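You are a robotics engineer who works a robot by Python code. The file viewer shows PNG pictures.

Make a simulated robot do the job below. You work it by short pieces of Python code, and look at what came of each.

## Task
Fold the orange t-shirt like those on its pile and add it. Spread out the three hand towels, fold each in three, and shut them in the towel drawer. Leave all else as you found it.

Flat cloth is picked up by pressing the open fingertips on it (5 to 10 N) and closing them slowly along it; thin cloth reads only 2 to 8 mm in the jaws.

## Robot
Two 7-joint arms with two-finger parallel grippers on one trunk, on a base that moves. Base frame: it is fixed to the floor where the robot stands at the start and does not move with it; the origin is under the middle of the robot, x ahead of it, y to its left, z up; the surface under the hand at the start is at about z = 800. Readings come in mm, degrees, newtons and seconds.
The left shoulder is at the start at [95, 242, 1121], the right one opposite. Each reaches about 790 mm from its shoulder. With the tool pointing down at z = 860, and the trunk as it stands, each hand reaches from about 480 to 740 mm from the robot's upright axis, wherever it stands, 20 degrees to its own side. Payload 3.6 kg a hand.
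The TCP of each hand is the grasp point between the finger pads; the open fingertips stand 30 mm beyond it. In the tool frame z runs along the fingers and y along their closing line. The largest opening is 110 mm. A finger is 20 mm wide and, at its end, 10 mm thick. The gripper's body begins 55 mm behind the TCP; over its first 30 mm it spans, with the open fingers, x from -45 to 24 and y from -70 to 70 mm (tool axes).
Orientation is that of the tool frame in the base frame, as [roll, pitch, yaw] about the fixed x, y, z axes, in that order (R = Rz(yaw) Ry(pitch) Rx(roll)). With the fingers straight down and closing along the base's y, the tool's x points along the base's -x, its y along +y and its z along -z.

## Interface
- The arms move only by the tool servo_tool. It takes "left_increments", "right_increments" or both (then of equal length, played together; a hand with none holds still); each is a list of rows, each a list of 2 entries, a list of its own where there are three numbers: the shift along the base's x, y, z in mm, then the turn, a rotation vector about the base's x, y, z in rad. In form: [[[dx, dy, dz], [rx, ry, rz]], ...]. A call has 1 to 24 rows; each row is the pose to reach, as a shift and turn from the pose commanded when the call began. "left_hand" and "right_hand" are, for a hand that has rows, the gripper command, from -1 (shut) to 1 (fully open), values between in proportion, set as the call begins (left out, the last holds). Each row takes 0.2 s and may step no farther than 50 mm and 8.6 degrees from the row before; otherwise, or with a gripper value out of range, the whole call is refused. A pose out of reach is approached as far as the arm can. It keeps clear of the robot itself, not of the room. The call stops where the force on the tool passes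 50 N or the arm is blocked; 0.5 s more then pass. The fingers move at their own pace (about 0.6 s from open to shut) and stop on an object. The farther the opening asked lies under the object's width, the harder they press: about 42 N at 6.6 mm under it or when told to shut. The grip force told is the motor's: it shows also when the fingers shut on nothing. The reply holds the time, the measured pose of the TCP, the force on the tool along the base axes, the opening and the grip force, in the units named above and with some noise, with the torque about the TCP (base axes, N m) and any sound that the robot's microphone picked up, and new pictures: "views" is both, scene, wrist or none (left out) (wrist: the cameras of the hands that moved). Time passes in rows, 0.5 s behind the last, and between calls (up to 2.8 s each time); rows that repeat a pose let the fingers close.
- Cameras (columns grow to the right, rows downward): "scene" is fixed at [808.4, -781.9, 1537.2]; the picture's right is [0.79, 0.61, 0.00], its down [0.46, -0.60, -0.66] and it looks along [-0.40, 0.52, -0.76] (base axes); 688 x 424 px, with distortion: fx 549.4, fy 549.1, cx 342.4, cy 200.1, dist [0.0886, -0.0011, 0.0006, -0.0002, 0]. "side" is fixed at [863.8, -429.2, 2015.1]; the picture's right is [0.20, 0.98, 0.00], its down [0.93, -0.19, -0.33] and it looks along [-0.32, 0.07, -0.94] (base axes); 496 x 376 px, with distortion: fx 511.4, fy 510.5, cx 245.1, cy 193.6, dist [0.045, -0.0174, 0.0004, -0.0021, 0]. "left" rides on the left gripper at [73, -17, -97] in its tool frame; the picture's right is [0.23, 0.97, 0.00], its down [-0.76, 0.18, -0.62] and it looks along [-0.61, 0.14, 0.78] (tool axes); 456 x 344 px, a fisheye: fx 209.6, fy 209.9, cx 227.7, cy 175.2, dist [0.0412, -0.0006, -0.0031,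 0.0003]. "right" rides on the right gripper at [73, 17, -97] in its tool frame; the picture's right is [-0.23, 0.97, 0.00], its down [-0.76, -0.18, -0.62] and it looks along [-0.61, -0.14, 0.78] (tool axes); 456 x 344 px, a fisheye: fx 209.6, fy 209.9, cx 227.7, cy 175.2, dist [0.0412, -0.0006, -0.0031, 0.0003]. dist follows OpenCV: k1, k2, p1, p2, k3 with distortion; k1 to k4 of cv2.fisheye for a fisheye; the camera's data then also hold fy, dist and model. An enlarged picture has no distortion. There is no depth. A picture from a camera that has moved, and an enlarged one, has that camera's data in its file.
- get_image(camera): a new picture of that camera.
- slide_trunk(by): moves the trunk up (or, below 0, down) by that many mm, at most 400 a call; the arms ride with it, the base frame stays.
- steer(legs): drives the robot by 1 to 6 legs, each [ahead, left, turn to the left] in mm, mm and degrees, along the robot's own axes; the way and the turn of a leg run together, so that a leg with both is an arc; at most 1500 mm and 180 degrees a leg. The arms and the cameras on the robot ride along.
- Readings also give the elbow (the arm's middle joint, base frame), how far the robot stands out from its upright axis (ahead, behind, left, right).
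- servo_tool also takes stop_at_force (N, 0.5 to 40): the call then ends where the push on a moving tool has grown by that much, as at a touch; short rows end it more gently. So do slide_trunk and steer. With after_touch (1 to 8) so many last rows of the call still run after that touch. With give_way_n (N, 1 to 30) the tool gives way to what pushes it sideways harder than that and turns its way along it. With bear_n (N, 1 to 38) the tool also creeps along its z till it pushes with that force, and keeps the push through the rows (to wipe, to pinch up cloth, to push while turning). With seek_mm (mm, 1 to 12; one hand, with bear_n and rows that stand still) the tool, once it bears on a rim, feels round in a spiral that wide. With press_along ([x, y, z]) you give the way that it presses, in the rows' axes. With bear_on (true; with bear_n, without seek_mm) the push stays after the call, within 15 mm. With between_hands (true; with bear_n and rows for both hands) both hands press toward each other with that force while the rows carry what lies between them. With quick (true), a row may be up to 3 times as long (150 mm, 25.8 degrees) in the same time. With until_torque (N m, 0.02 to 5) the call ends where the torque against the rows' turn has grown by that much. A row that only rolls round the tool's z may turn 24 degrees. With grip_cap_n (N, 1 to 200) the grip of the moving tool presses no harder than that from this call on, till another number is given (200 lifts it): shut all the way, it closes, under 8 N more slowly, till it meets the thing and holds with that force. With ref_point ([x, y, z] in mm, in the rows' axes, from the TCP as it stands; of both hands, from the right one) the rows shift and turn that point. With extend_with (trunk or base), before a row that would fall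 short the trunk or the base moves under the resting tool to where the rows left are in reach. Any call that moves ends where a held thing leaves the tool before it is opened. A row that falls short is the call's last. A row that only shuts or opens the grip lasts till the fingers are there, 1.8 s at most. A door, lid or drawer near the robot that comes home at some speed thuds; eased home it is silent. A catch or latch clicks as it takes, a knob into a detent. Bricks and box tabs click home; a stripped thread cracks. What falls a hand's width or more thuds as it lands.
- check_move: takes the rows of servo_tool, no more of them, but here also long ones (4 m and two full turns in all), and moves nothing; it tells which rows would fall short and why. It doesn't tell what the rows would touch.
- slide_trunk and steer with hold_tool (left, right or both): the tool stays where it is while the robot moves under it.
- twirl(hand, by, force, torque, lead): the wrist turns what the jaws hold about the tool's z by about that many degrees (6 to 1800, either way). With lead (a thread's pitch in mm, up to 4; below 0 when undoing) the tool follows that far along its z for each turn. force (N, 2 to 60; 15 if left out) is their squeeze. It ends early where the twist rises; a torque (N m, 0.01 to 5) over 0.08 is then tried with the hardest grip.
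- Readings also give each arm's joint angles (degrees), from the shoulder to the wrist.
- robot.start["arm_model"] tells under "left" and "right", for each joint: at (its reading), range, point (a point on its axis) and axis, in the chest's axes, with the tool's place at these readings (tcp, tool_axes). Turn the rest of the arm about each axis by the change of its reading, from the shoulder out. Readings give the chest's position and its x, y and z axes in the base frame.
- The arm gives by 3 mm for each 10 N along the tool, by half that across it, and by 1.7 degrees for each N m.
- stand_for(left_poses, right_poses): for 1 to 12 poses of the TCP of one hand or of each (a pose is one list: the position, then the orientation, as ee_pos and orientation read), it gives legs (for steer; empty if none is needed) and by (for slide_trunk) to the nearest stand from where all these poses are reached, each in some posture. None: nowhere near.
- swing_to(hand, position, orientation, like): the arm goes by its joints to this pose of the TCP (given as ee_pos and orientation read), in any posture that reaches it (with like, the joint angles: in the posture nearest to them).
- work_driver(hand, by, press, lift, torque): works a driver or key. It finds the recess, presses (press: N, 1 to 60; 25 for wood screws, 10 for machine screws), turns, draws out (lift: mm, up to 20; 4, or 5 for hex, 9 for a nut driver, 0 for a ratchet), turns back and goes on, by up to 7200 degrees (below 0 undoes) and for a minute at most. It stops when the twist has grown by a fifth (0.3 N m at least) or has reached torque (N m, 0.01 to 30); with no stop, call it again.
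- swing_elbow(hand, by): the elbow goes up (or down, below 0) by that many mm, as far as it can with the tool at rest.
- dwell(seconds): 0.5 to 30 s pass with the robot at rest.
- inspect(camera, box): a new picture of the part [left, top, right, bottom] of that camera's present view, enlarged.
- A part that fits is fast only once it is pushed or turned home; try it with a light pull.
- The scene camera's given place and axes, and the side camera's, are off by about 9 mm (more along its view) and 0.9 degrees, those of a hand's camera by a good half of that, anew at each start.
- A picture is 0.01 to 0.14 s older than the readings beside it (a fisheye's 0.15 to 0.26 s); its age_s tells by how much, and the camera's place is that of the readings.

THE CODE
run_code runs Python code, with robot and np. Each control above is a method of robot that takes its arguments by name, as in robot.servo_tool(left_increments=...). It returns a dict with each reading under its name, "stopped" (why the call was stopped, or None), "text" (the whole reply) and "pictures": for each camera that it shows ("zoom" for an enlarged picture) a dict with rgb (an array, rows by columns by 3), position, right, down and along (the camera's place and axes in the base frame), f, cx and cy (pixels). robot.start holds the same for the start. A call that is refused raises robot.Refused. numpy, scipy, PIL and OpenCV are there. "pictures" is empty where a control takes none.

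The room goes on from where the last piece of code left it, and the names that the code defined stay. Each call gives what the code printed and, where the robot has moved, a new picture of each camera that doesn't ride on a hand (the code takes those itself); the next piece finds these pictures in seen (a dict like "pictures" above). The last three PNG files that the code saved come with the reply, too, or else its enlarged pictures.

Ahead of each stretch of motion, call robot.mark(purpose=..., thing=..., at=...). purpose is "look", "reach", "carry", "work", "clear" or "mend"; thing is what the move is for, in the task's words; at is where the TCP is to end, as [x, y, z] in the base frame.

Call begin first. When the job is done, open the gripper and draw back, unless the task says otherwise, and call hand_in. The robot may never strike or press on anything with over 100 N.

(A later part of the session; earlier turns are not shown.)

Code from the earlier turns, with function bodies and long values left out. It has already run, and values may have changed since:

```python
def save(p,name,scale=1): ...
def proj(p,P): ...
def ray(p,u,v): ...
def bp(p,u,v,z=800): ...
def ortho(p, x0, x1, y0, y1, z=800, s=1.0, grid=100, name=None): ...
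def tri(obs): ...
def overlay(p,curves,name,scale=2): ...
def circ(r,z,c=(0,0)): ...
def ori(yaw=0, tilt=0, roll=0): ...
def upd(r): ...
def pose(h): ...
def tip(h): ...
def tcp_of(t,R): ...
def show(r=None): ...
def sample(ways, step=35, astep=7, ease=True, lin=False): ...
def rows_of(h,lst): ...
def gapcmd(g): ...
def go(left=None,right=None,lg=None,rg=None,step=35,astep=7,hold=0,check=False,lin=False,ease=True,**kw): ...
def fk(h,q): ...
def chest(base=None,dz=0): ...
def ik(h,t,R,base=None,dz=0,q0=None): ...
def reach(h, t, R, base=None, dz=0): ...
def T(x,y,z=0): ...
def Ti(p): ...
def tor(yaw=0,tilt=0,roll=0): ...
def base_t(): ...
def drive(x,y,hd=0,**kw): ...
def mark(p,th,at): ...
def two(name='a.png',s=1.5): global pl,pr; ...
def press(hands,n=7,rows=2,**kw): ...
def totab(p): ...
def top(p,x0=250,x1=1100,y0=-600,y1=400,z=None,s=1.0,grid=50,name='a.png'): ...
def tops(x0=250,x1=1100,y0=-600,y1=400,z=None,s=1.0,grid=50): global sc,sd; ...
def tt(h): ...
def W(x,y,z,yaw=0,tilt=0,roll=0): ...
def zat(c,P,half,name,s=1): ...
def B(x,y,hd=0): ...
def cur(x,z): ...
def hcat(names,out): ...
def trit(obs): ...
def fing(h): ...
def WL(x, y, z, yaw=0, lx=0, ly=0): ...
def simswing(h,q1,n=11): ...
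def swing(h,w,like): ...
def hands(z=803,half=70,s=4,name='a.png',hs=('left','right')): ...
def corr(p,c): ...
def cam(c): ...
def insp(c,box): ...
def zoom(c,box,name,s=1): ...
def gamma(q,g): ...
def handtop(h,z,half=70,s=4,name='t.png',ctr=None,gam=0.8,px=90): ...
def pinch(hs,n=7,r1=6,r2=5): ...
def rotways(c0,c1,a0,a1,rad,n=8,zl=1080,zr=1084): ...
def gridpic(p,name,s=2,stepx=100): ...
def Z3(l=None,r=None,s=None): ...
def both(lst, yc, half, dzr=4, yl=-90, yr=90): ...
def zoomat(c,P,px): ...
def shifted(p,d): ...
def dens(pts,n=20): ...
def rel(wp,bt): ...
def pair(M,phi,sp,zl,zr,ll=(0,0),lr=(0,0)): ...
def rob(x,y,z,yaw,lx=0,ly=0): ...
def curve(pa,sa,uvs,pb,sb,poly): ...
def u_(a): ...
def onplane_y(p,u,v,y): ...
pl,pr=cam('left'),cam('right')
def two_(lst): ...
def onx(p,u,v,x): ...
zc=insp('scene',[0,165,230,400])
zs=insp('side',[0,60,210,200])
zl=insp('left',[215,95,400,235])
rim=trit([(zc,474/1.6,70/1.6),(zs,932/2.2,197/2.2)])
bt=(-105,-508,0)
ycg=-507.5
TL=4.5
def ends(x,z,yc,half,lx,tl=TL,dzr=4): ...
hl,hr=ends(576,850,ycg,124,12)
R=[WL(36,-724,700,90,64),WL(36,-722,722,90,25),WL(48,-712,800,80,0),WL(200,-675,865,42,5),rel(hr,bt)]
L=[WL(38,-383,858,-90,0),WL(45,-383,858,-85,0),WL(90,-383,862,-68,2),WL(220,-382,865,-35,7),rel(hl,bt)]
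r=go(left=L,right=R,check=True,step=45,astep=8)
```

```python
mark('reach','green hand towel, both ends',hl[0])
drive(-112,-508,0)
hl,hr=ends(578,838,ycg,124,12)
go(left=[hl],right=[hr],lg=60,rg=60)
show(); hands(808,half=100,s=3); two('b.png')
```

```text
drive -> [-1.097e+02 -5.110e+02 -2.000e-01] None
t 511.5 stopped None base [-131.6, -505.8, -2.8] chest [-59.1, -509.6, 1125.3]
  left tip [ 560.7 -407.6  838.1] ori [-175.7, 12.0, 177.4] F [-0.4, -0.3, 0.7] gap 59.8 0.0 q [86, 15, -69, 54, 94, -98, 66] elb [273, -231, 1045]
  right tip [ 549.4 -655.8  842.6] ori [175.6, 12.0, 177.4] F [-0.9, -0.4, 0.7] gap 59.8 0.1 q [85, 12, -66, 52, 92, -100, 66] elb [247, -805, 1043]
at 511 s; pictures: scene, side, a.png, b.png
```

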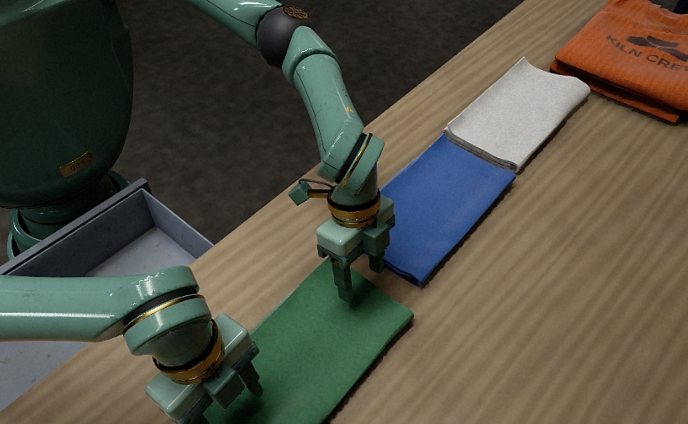

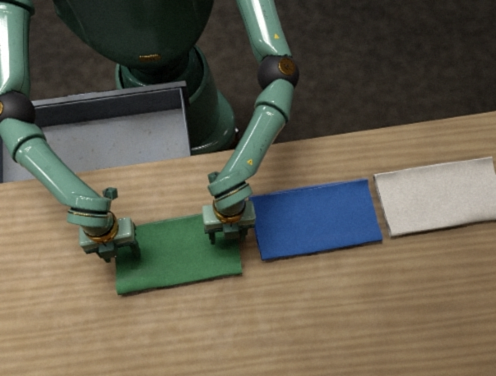

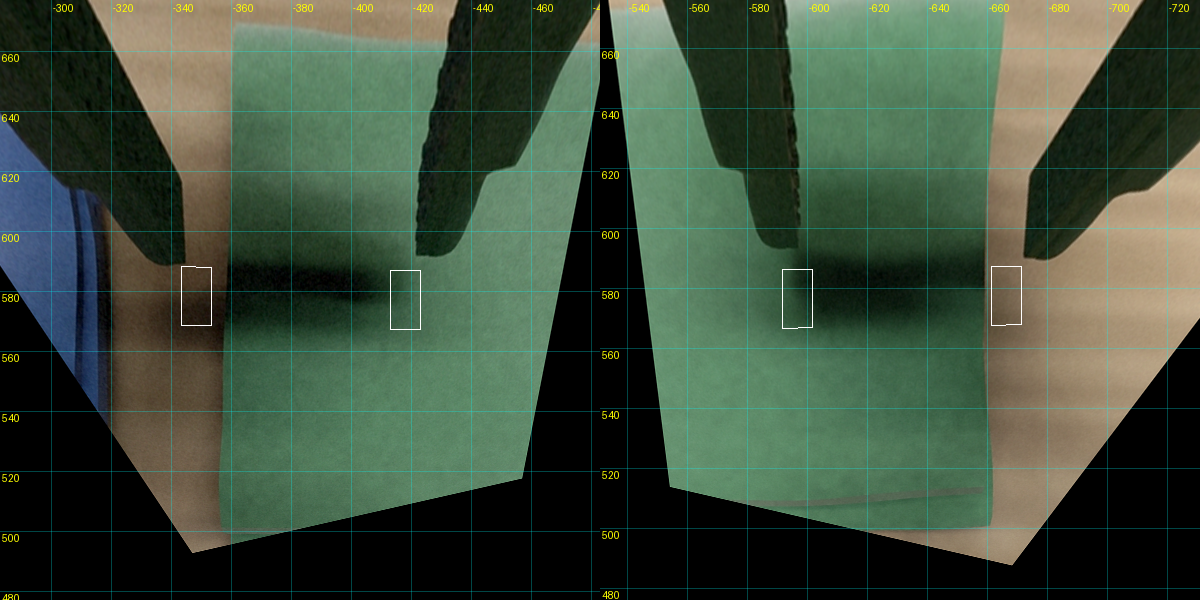

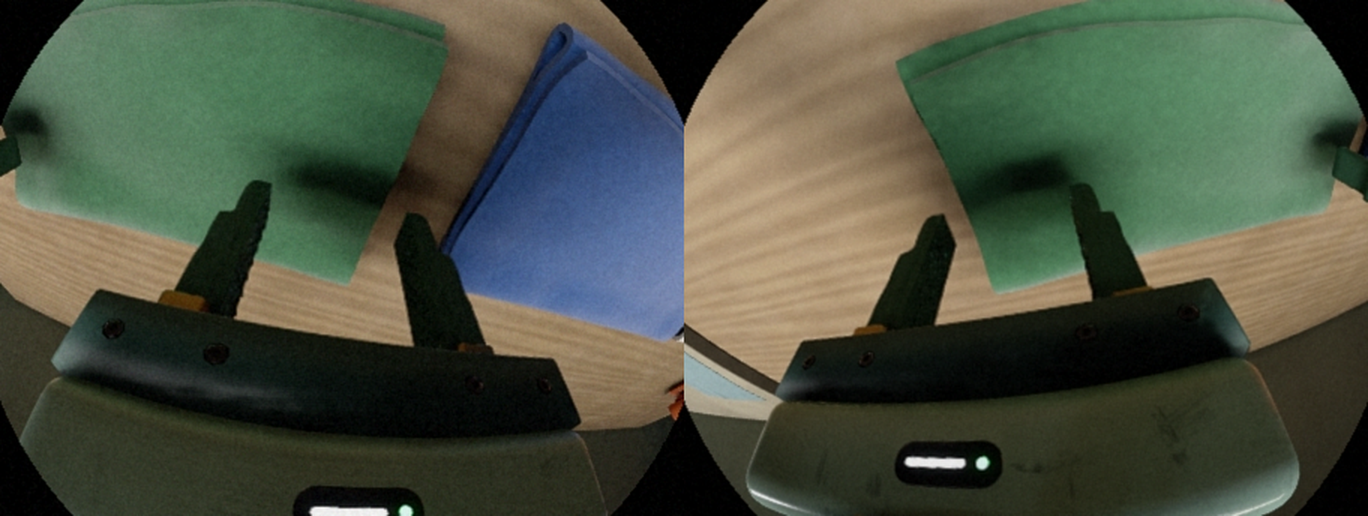

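```python
def pinch_ends(dl,dr,n=8):
    press(['left','right'],n=n,rows=6,press_along=[0,0,-1])
    print('pressed',tt('left').round(1),tt('right').round(1))
    fr=[0.4,0.8,1,1,1,1,1]
    Li=[[list(T(0,-dl*f,0)),[0,0,0]] for f in fr]; Ri=[[list(T(0,dr*f,0)),[0,0,0]] for f in fr]
    r=robot.servo_tool(left_increments=Li,right_increments=Ri,left_hand=-1,right_hand=-1,bear_n=n,press_along=[0,0,-1],grip_cap_n=45)
    upd(r); print('gaps',r['left_finger_gap'],r['right_finger_gap'],r['left_finger_force'],r['right_finger_force'],r['stopped']); return r
mark('reach','green hand towel, both ends',T(579,-384,803))
go(left=[WL(579,-384,815,0,8,-TL)],right=[WL(580,-634,819,0,8,TL)])
r=pinch_ends(25,25)
show(); two('a.png'); zoom('scene',[130,230,430,424],'b.png',1.5)
```

```text
pressed [ 578.9 -384.1  802.1] [ 580.6 -633.6  807.8]
gaps 12.9 14.5 42.0 40.3 None
t 515.6 stopped None base [-131.5, -505.8, -2.8] chest [-60.2, -509.1, 1125.4]
  left tip [ 560.8 -432.6  804. ] ori [-175.1, 8.4, 177.7] F [0.5, 1.4, 8.0] gap 12.9 42.0 q [85, 6, -68, 39, 92, -95, 59] elb [274, -279, 1040]
  right tip [ 553.8 -632.9  808.5] ori [175.1, 8.2, 177.8] F [-1.3, -1.3, 7.9] gap 14.5 40.3 q [85, 2, -65, 34, 90, -95, 56] elb [252, -753, 1044]
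at 516 s; pictures: scene, side, a.png, b.png
```

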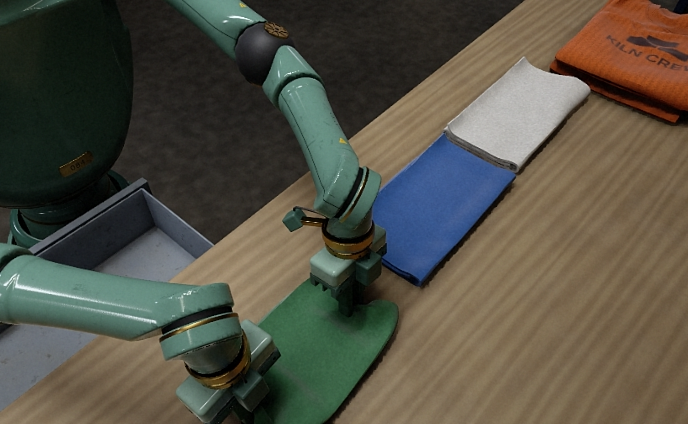

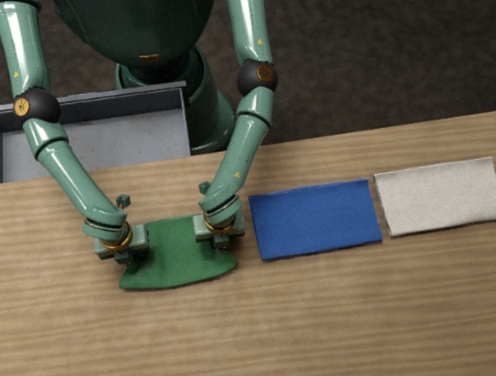

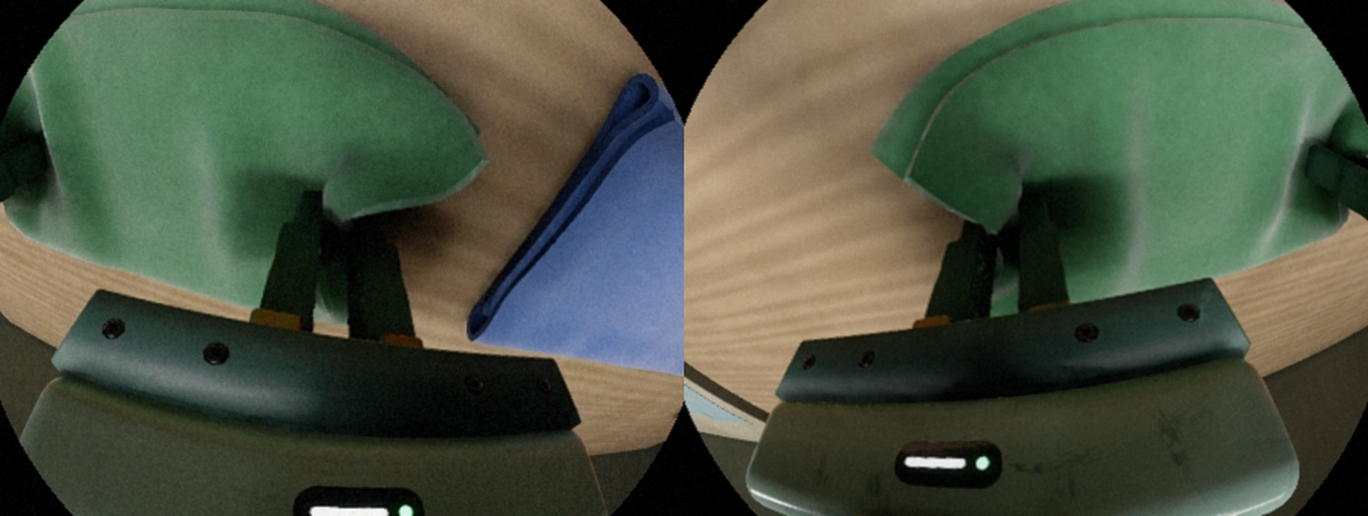

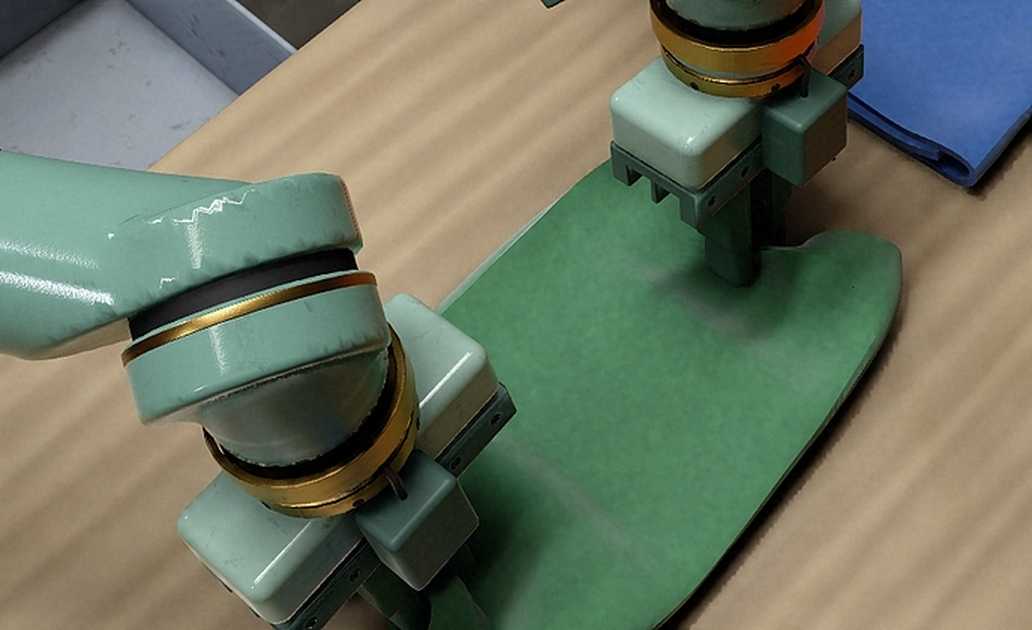

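```python
def ep(lst,yc):  # (x,z,half,lx,tl)
    W_=[ends(x,z,yc,h,lx,tl) for x,z,h,lx,tl in lst]; return dict(left=[a for a,b in W_],right=[b for a,b in W_])
yc=-509
mark('carry','green hand towel',T(250,-414,900))
d=ep([(576,850,96,8,6),(520,900,93,6,8),(250,900,93,0,8)],yc)
r=go(**d,check=True,step=30)
if 'every row' in r['text']:
    go(**d,step=30,grip_cap_n=200)
show(); two('a.png'); zoom('scene',[0,110,300,380],'b.png',1.4)
```

```text
15 rows: every row is in reach
t 519.0 stopped None base [-131.5, -505.8, -2.7] chest [-58.5, -509.4, 1125.0]
  left tip [ 232.6 -427.   896.5] ori [-172.3, -0.1, 177.4] F [-0.5, -0.4, -0.1] gap 12.0 41.7 q [90, 38, -79, 133, 121, -112, 130] elb [238, -111, 1072]
  right tip [ 224.4 -612.3  900.2] ori [172.5, -0.1, 177.6] F [-0.7, 0.1, 0.0] gap 14.3 39.2 q [89, 36, -77, 132, 123, -114, 132] elb [204, -925, 1066]
at 519 s; pictures: scene, side, a.png, b.png
```

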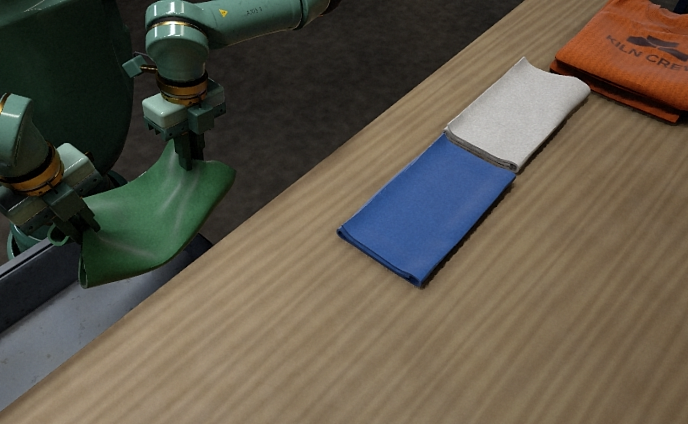

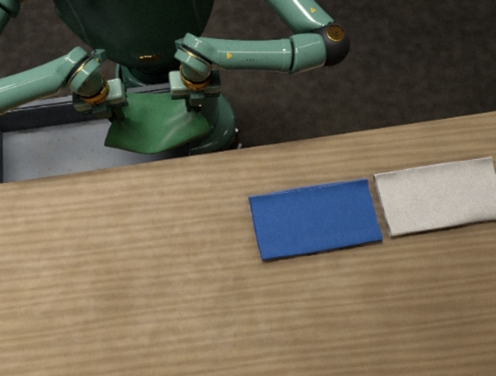

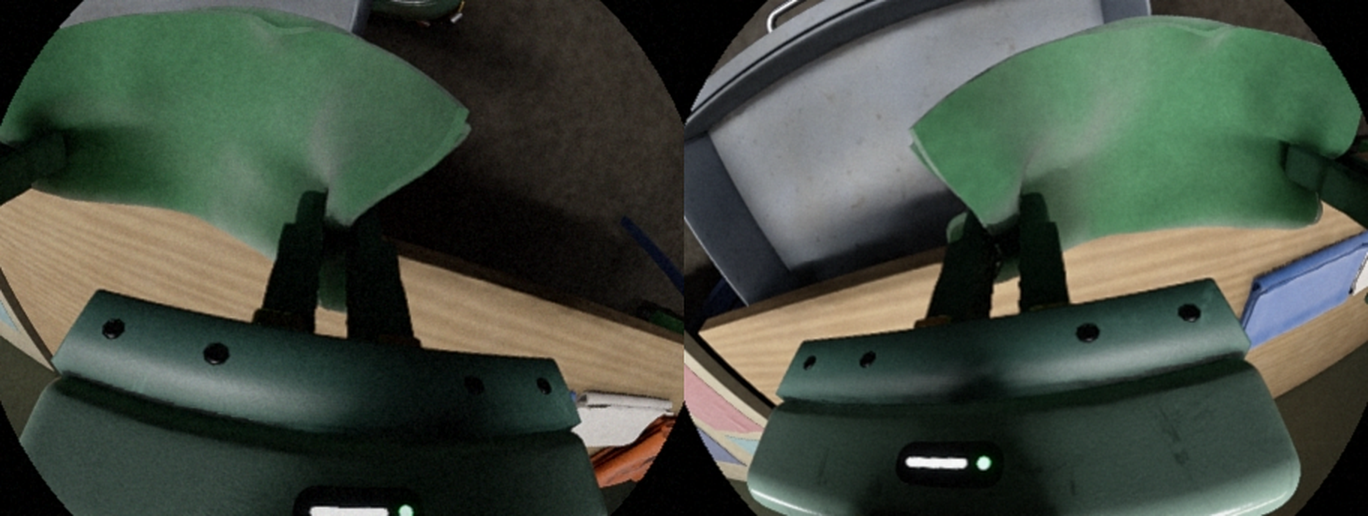

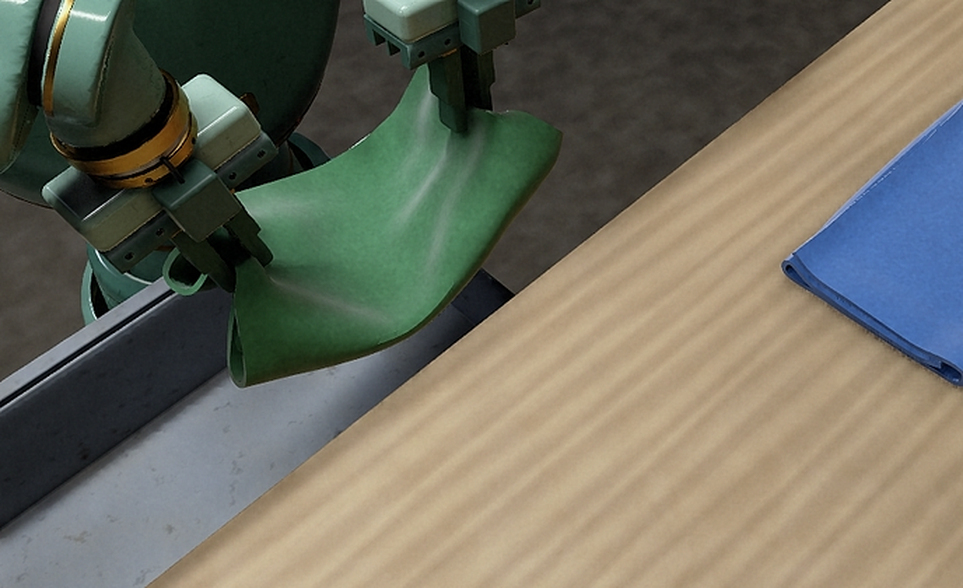

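```python
mark('carry','green hand towel, into the drawer',T(222,-626,730))
drive(-136,-720,0)
yc=-720
d=ep([(223,830,94,0,7),(222,735,95,0,6)],yc)
dd=ep([(223,830,94,0,7),(222,735,95,0,6),(222,672,100,0,4),(222,672,125,0,4)],yc)
r=go(**dd,check=True,step=30)
if 'every row' in r['text']:
    go(**d,step=28)
show(); two('a.png'); zoom('side',[0,60,210,200],'b.png',2)
```

```text
drive -> [-1.384e+02 -7.222e+02 -1.000e-01] None
10 rows: every row is in reach
t 523.0 stopped None base [-169.0, -715.2, -2.6] chest [-93.7, -717.6, 1125.1]
  left tip [ 194.3 -634.6  735.3] ori [-173.8, 0.3, 177.3] F [-0.7, -0.6, -0.2] gap 12.0 41.5 q [65, 37, -85, 124, 88, -104, 118] elb [158, -324, 962]
  right tip [ 186.8 -823.5  738.8] ori [173.7, 0.1, 177.6] F [-0.5, 0.1, 0.6] gap 14.3 39.4 q [63, 36, -82, 124, 90, -106, 118] elb [118, -1129, 954]
at 523 s; pictures: scene, side, a.png, b.png
```

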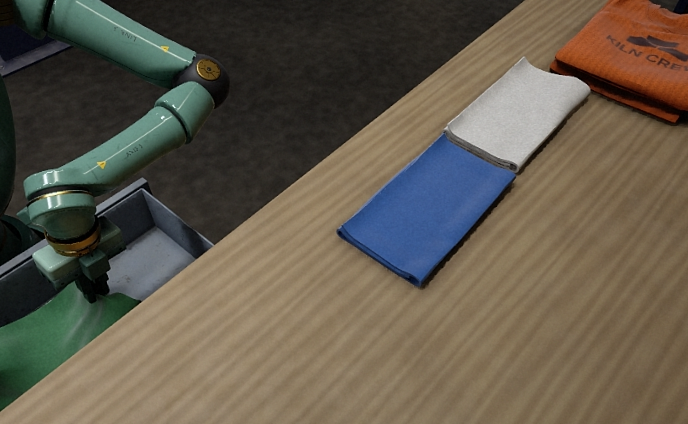

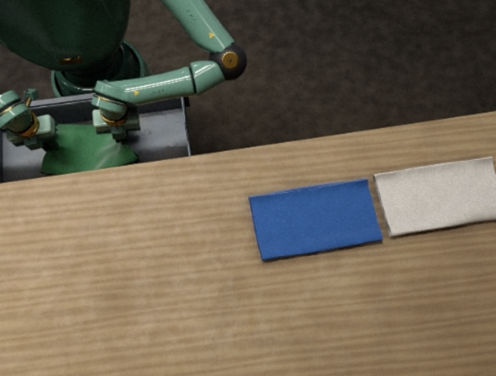

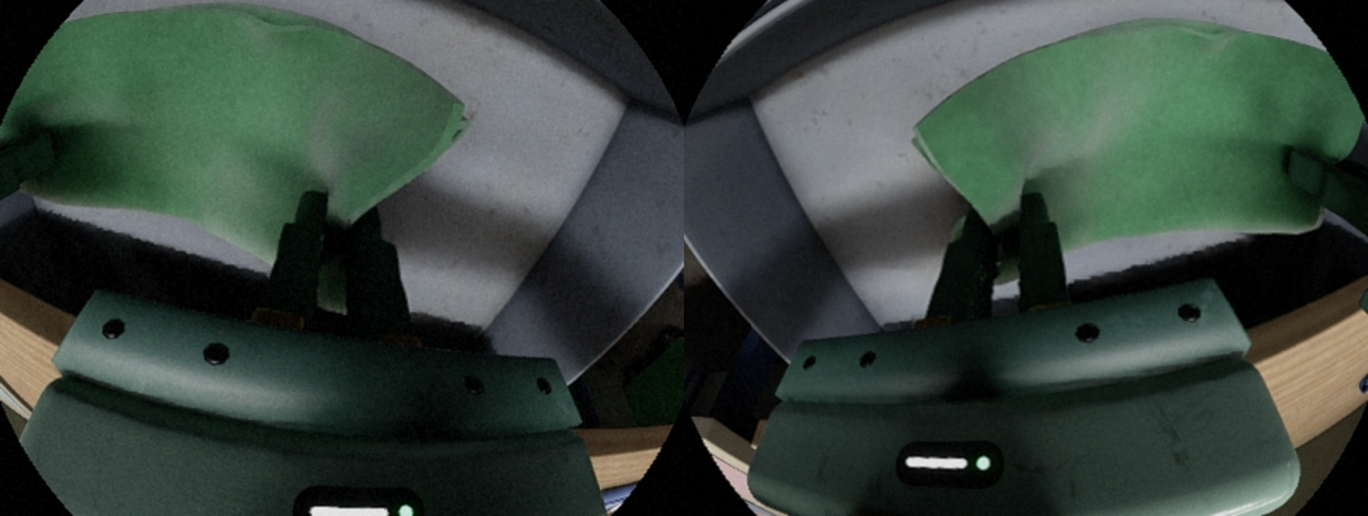

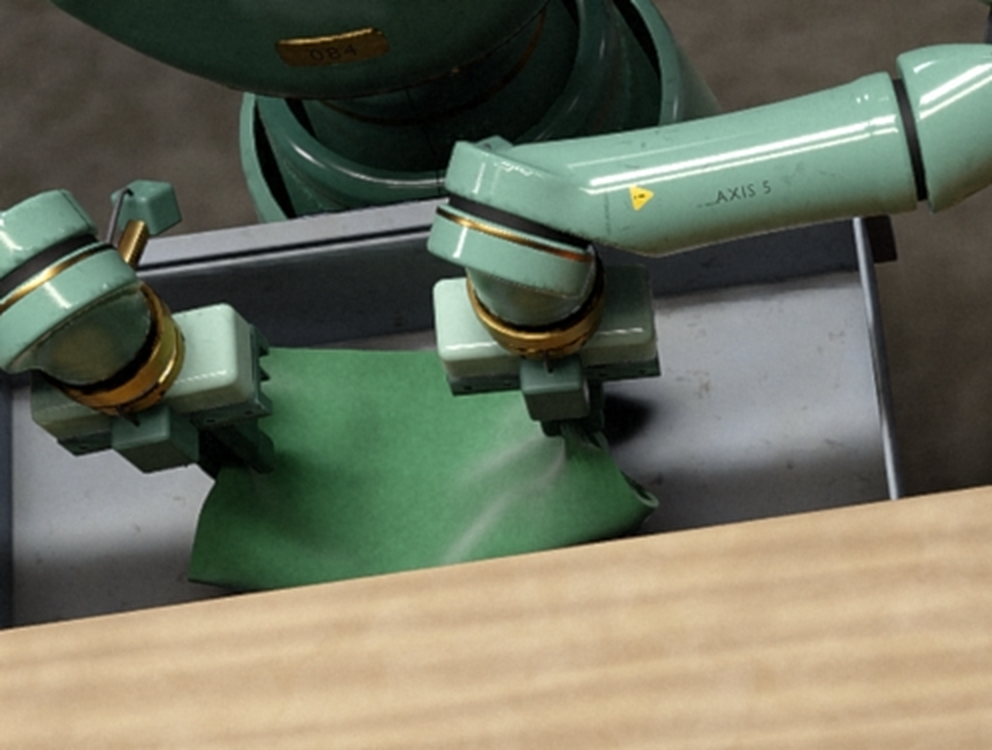

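```python
print('left corner',trit([(pl,628/1.5,100/1.5),(zc,516/1.6,174/1.6)]))
print('right corner',trit([(pr,(749-684)/1.5,97/1.5),(zs,10/2.2,422/2.2)]))
for z in (655,660,665,670): print(z,Ti(bp(pl,628/1.5,100/1.5,z)).round(),Ti(bp(pr,(749-684)/1.5,97/1.5,z+4)).round())
```

```text
left corner (array([ 110.3, -455.7,  661. ]), [0.9, 0.9])
right corner (array([ 104.1, -990.4,  636.1]), [1.1, 1.1])
655 [ 110. -452.  655.] [ 109. -971.  659.]
660 [ 111. -456.  660.] [ 110. -967.  664.]
665 [ 112. -460.  665.] [ 111. -963.  669.]
670 [ 113. -464.  670.] [ 112. -959.  674.]
at 523 s; pictures: none, as the robot has not moved
```

```python
yc=-715
mark('carry','green hand towel, into the drawer',T(222,-615,671))
go(**ep([(222,700,97,0,5),(222,671,100,0,4)],yc),step=16,stop_at_force=5)
show()
mark('clear','green hand towel',T(222,-590,800))
go(**ep([(222,673,112,0,4),(222,676,126,0,4)],yc),lg=62,rg=62,step=9,hold=1,lin=True)
go(**ep([(222,720,134,0,3),(222,800,130,0,3)],yc),step=30)
show(); two('a.png'); zoom('side',[0,60,210,200],'b.png',2)
```

```text
t 526.0 stopped None base [-169.0, -715.2, -2.6] chest [-93.9, -717.7, 1125.1]
  left tip [ 196.4 -623.8  670.5] ori [-176.0, -0.3, 177.5] F [-0.5, 0.2, 0.9] gap 12.0 41.4 q [58, 36, -86, 115, 79, -97, 110] elb [140, -328, 935]
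  right tip [ 187.2 -824.5  675.7] ori [176.5, 0.0, 177.7] F [-0.7, -0.3, 2.0] gap 14.3 39.3 q [57, 33, -84, 114, 80, -102, 112] elb [104, -1114, 926]
t 528.9 stopped None base [-169.0, -715.2, -2.6] chest [-93.5, -717.9, 1124.2]
  left tip [ 197.4 -593.7  799.3] ori [-176.7, -0.2, 177.6] F [-0.6, -0.2, 0.2] gap 61.9 0.0 q [76, 44, -84, 132, 103, -110, 122] elb [167, -293, 1014]
  right tip [ 185.3 -854.3  803.6] ori [176.9, -0.2, 177.8] F [-0.9, -0.1, 0.5] gap 61.6 0.2 q [74, 40, -81, 131, 105, -114, 125] elb [134, -1150, 1003]
at 529 s; pictures: scene, side, a.png, b.png
```

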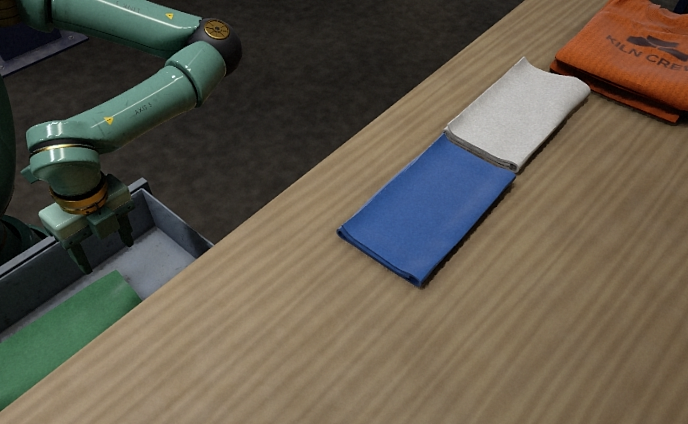

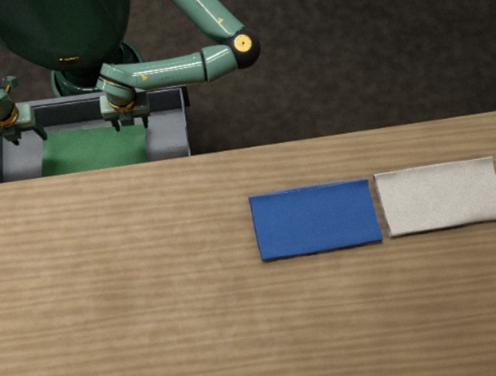

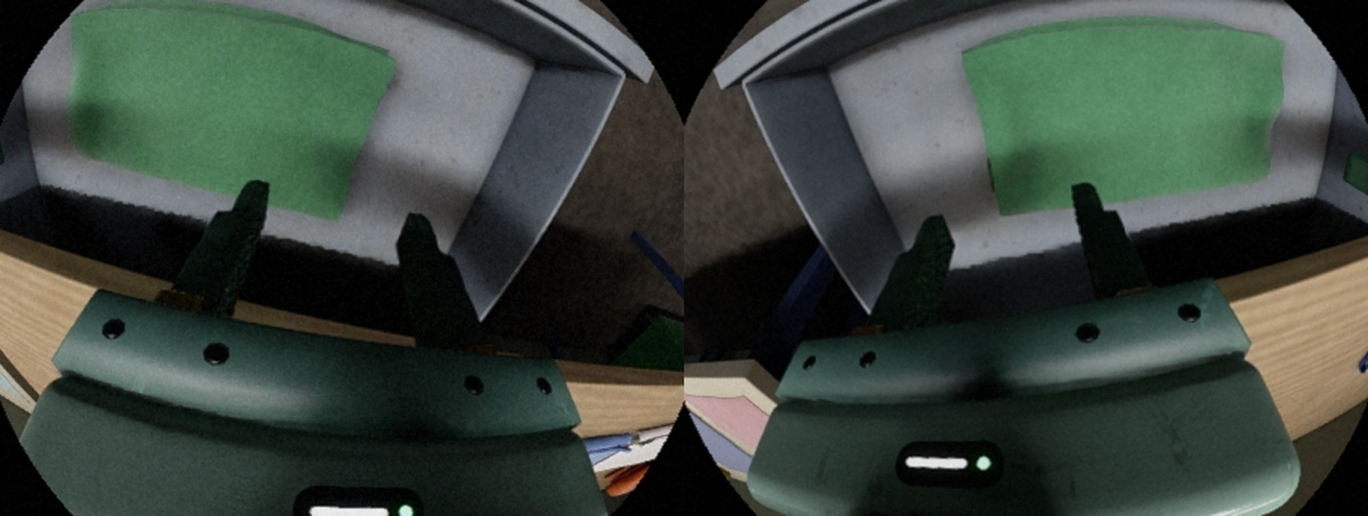

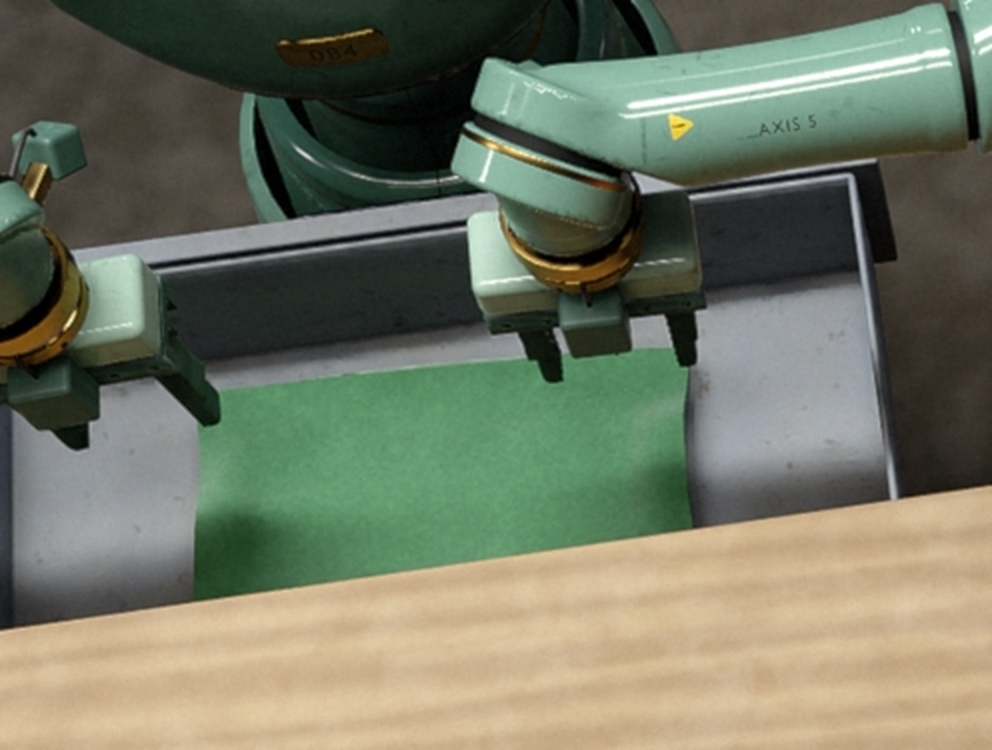

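```python
top(gamma(pl,0.6),90,350,-920,-500,672,2.2,20,'b.png')
bt=(-115,-166,0); ycb=-166
hl,hr=ends(556,852,ycb,124,8)
L=[WL(260,-590,848,0,2,-4),rel(hl,bt)]; R=[WL(260,-846,852,0,2,4),rel(hr,bt)]
mark('reach','blue hand towel, both ends',hl[0])
go(left=L,right=R,lg=60,rg=60,step=40)
drive(*bt)
hl,hr=ends(556,838,ycb,124,8)
go(left=[hl],right=[hr])
show(); hands(808,half=100,s=3); two('c.png')
```

```text
drive -> [-109.5 -159.2   -1.6] None
t 535.6 stopped None base [-116.3, -154.7, -4.1] chest [-39.2, -159.2, 1124.7]
  left tip [553.4 -67.  838. ] ori [-175.5, 8.2, 177.3] F [-0.6, -0.2, 0.4] gap 58.9 0.0 q [85, 18, -69, 61, 99, -104, 73] elb [294, 130, 1040]
  right tip [ 542.7 -314.3  842.5] ori [175.5, 7.9, 177.5] F [-1.0, -0.3, 1.3] gap 61.6 0.0 q [84, 14, -65, 57, 97, -106, 70] elb [258, -470, 1038]
at 536 s; pictures: scene, side, b.png, a.png, c.png
```

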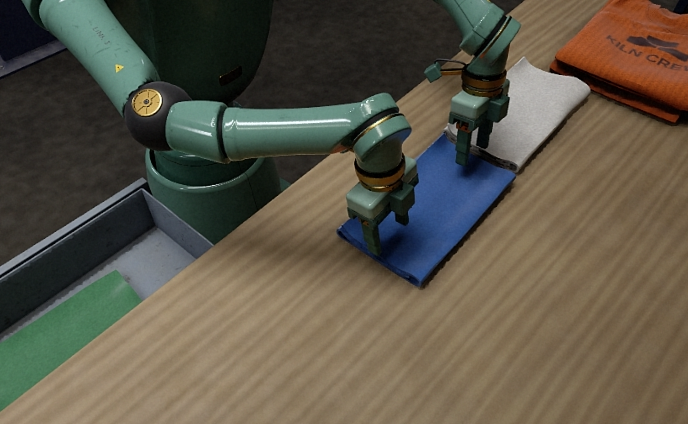

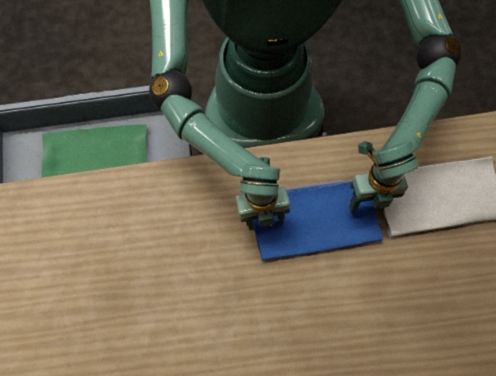

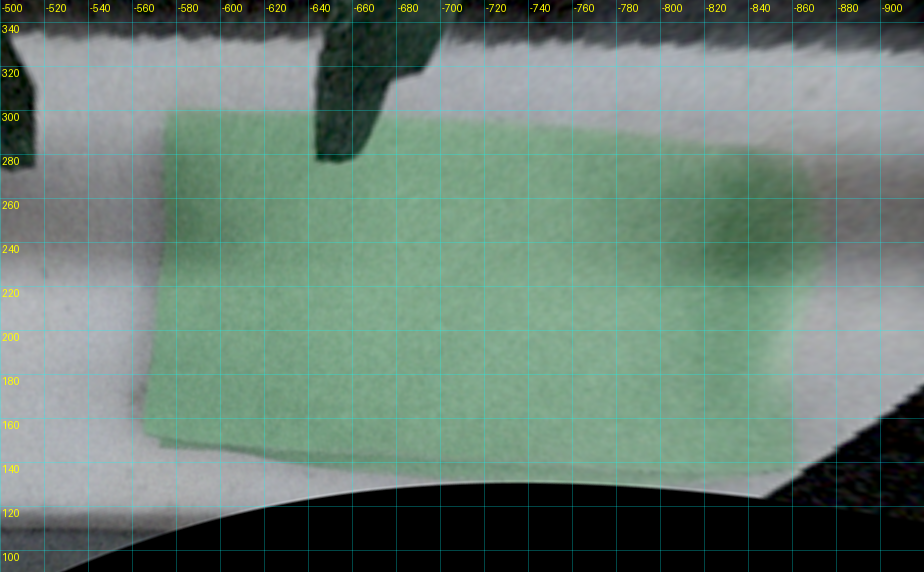

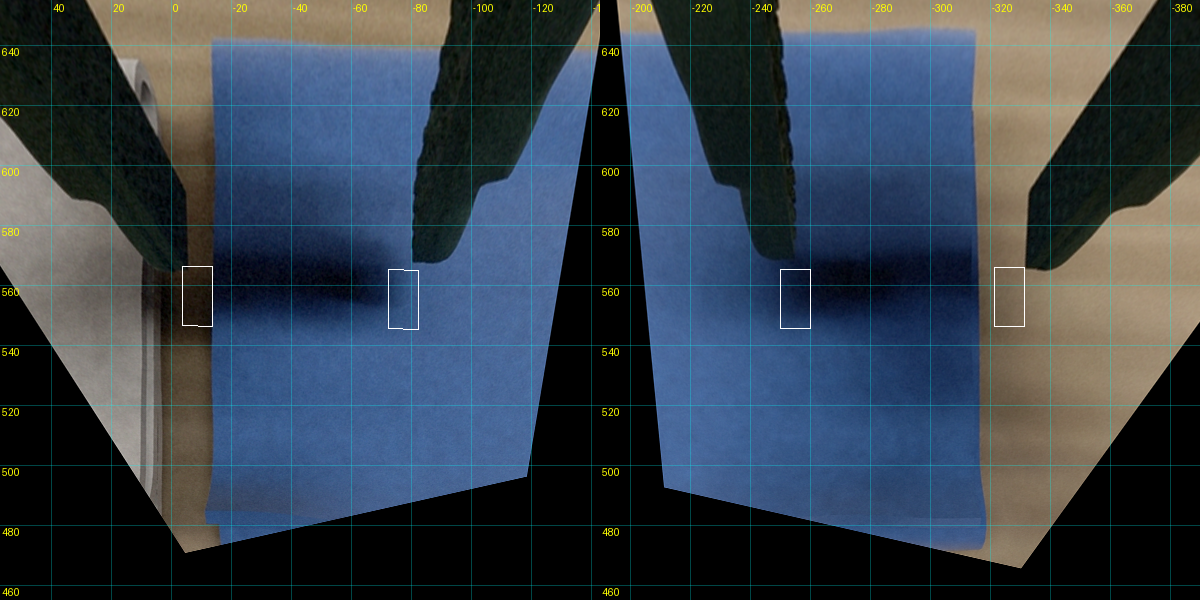

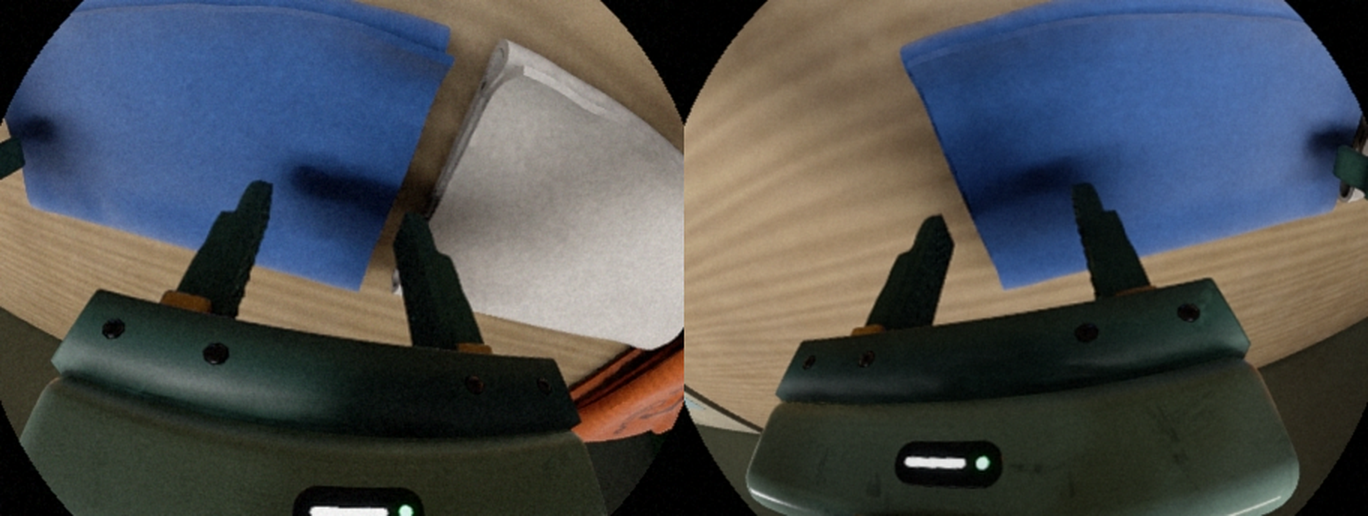

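```python
mark('reach','blue hand towel, both ends',T(556,-39,803))
go(left=[WL(556,-39,828,0,8,-TL),WL(556,-39,815,0,8,-TL)],right=[WL(556,-290.5,832,0,8,TL),WL(556,-290.5,819,0,8,TL)],lin=True)
r=pinch_ends(25,25)
show(); two('a.png'); zoom('scene',[300,80,600,300],'b.png',1.5)
```

```text
pressed [555.8 -38.6 803. ] [ 555.8 -290.5  808.7]
gaps 13.1 12.0 41.9 40.7 None
t 539.7 stopped None base [-116.2, -154.7, -4.1] chest [-40.3, -158.6, 1124.9]
  left tip [552.2 -86.1 804.4] ori [-175.2, 7.9, 178.0] F [-0.7, 2.7, 7.7] gap 13.1 41.9 q [82, 13, -69, 56, 94, -99, 71] elb [292, 107, 1025]
  right tip [ 544.  -287.7  811.6] ori [175.2, 8.4, 177.6] F [1.3, 1.0, 9.8] gap 12.0 40.7 q [82, 9, -66, 52, 92, -101, 67] elb [259, -446, 1025]
at 540 s; pictures: scene, side, a.png, b.png
```

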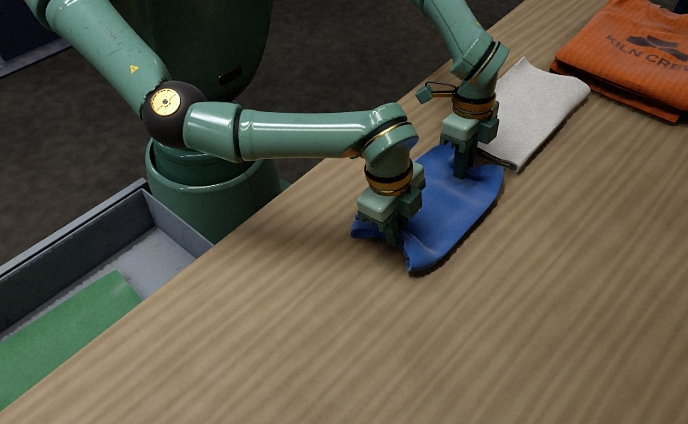

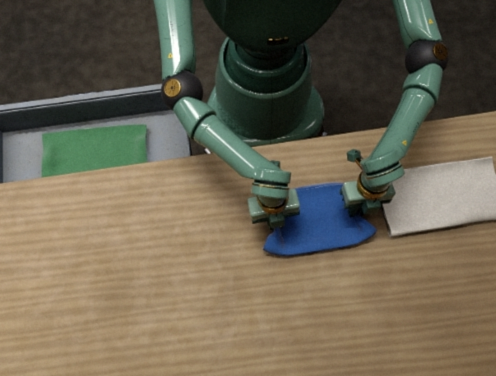

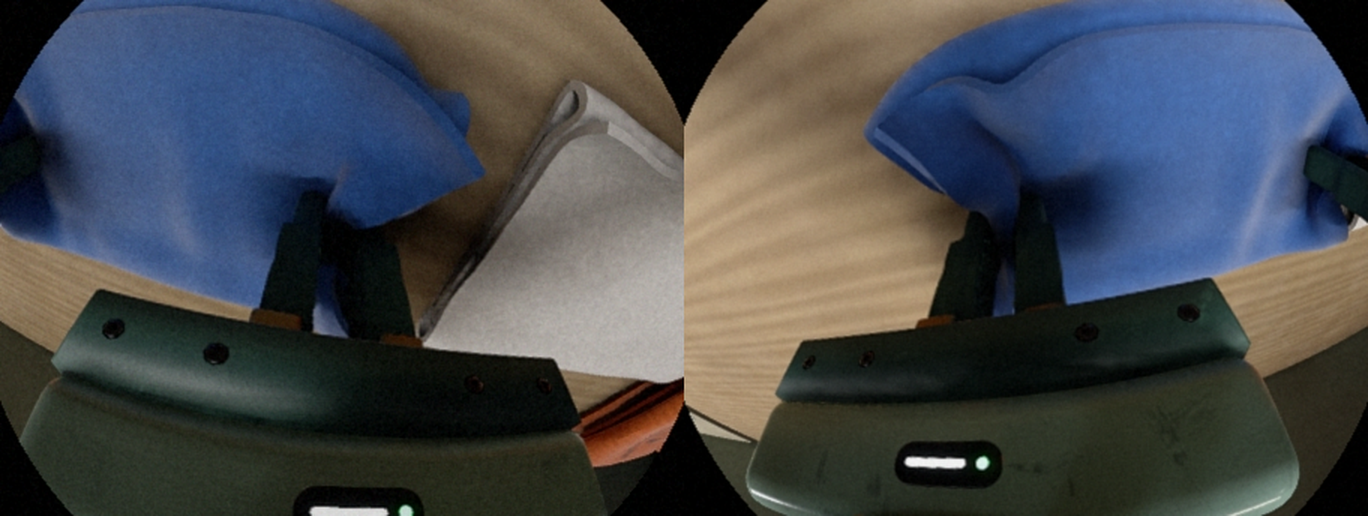

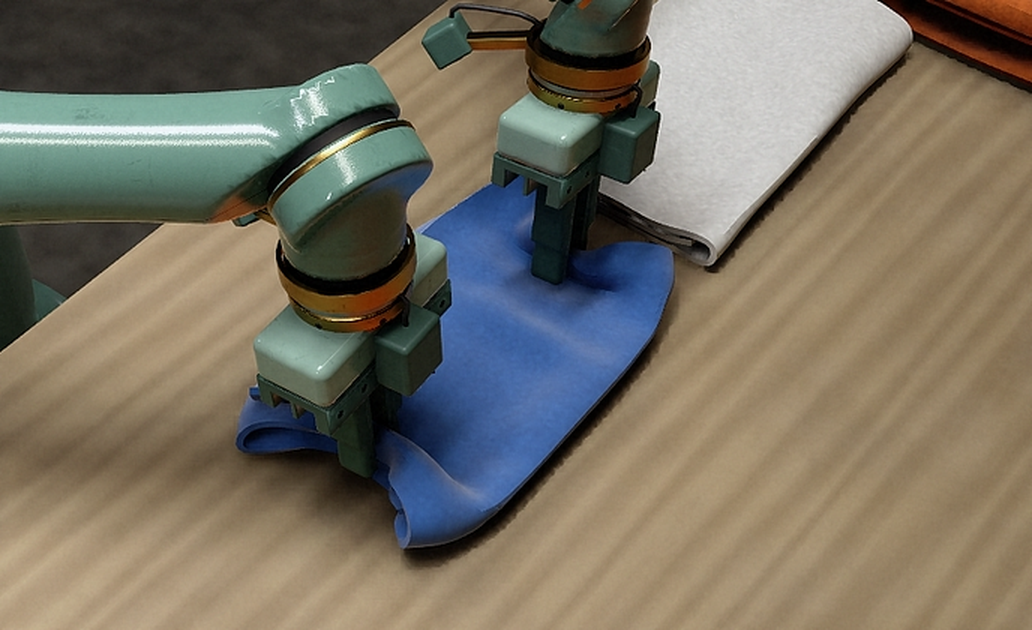

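```python
yc=-164.5
mark('carry','blue hand towel',T(250,-70,900))
d=ep([(553,850,96,8,6),(500,900,93,6,8),(250,900,93,0,8)],yc)
r=go(**d,check=True,step=30)
if 'every row' in r['text']:
    go(**d,step=30,grip_cap_n=200)
show(); two('a.png'); zoom('scene',[150,0,450,270],'b.png',1.4)
```

```text
14 rows: every row is in reach
t 543.0 stopped None base [-116.3, -154.7, -4.1] chest [-39.0, -159.1, 1124.2]
  left tip [247.4 -82.8 896.3] ori [-172.2, 0.0, 177.3] F [-0.5, -0.7, -0.1] gap 12.2 40.6 q [91, 38, -80, 135, 121, -110, 132] elb [266, 233, 1075]
  right tip [ 238.6 -269.3  898.7] ori [172.5, -0.2, 177.6] F [-0.6, 0.7, 0.4] gap 11.0 36.8 q [89, 37, -77, 133, 123, -114, 131] elb [214, -582, 1066]
at 543 s; pictures: scene, side, a.png, b.png
```

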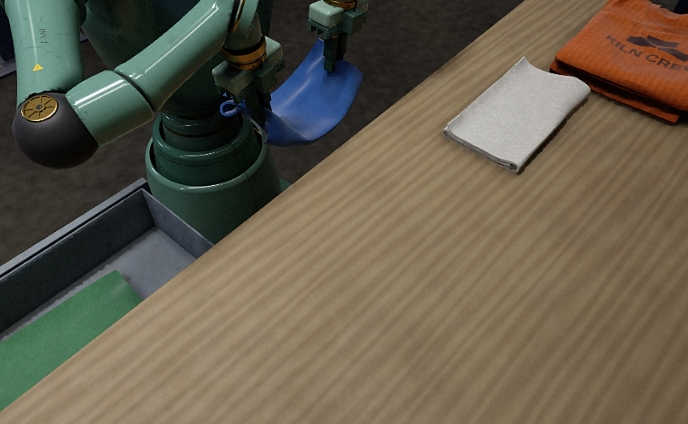

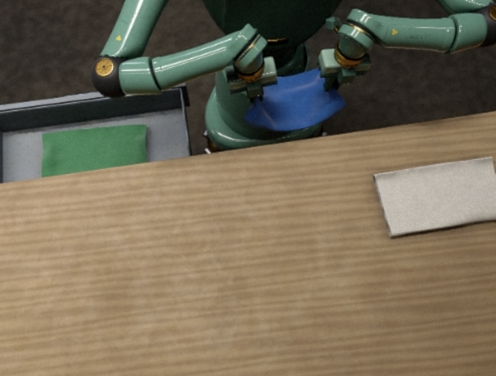

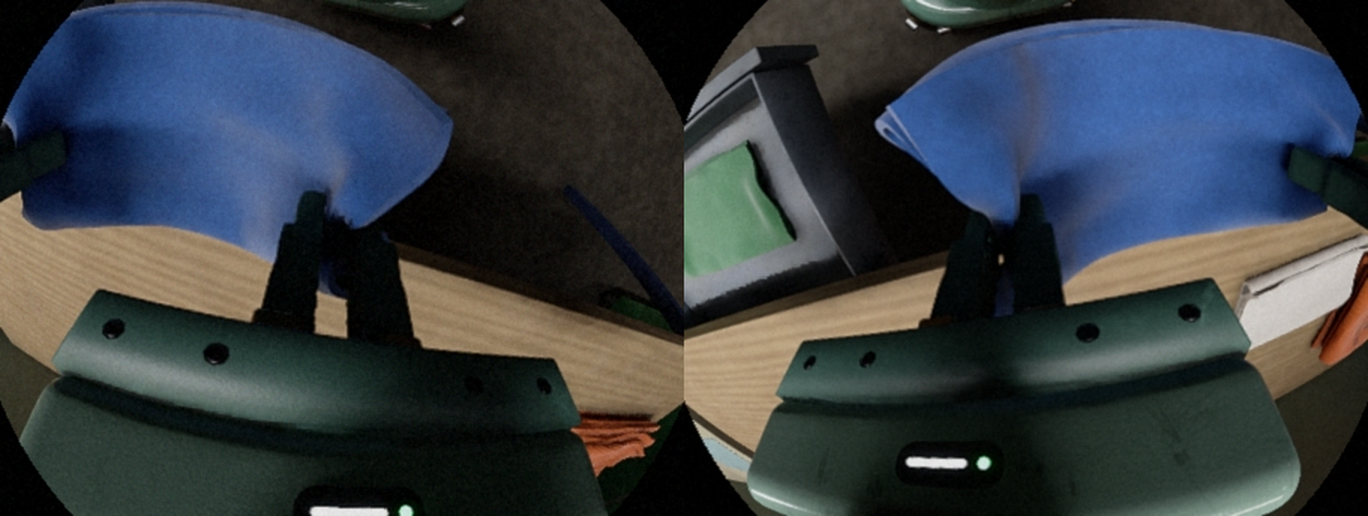

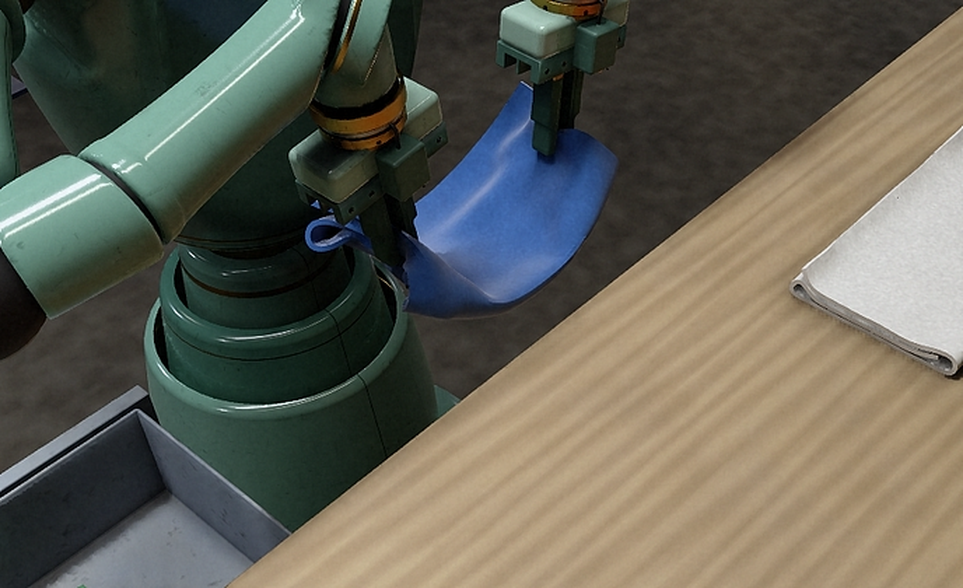

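```python
mark('carry','blue hand towel, into the drawer',T(221,-635,765))
drive(-136,-716,0)
yc=-717
d=ep([(222,840,86,0,11),(221,765,82,0,13)],yc)
r=go(**d,check=True,step=28)
if 'every row' in r['text']:
    go(**d,step=28)
show(); two('a.png'); zoom('side',[0,60,210,200],'b.png',2); zoom('scene',[0,230,200,424],'c.png',1.3)
```

```text
drive -> [-132.3 -739.8    1. ] None
6 rows: every row is in reach
t 548.9 stopped None base [-163.8, -733.2, -1.5] chest [-85.2, -739.9, 1124.5]
  left tip [ 193.7 -643.2  764.5] ori [-167.3, 0.1, 177.5] F [-0.3, -0.6, -0.1] gap 12.0 40.8 q [65, 44, -81, 130, 90, -98, 112] elb [144, -310, 975]
  right tip [ 186.1 -807.9  768.5] ori [167.0, 0.1, 177.8] F [-1.1, 0.4, 0.1] gap 11.0 37.0 q [64, 35, -79, 128, 90, -104, 121] elb [139, -1142, 955]
at 550 s; pictures: scene, side, a.png, b.png, c.png
```

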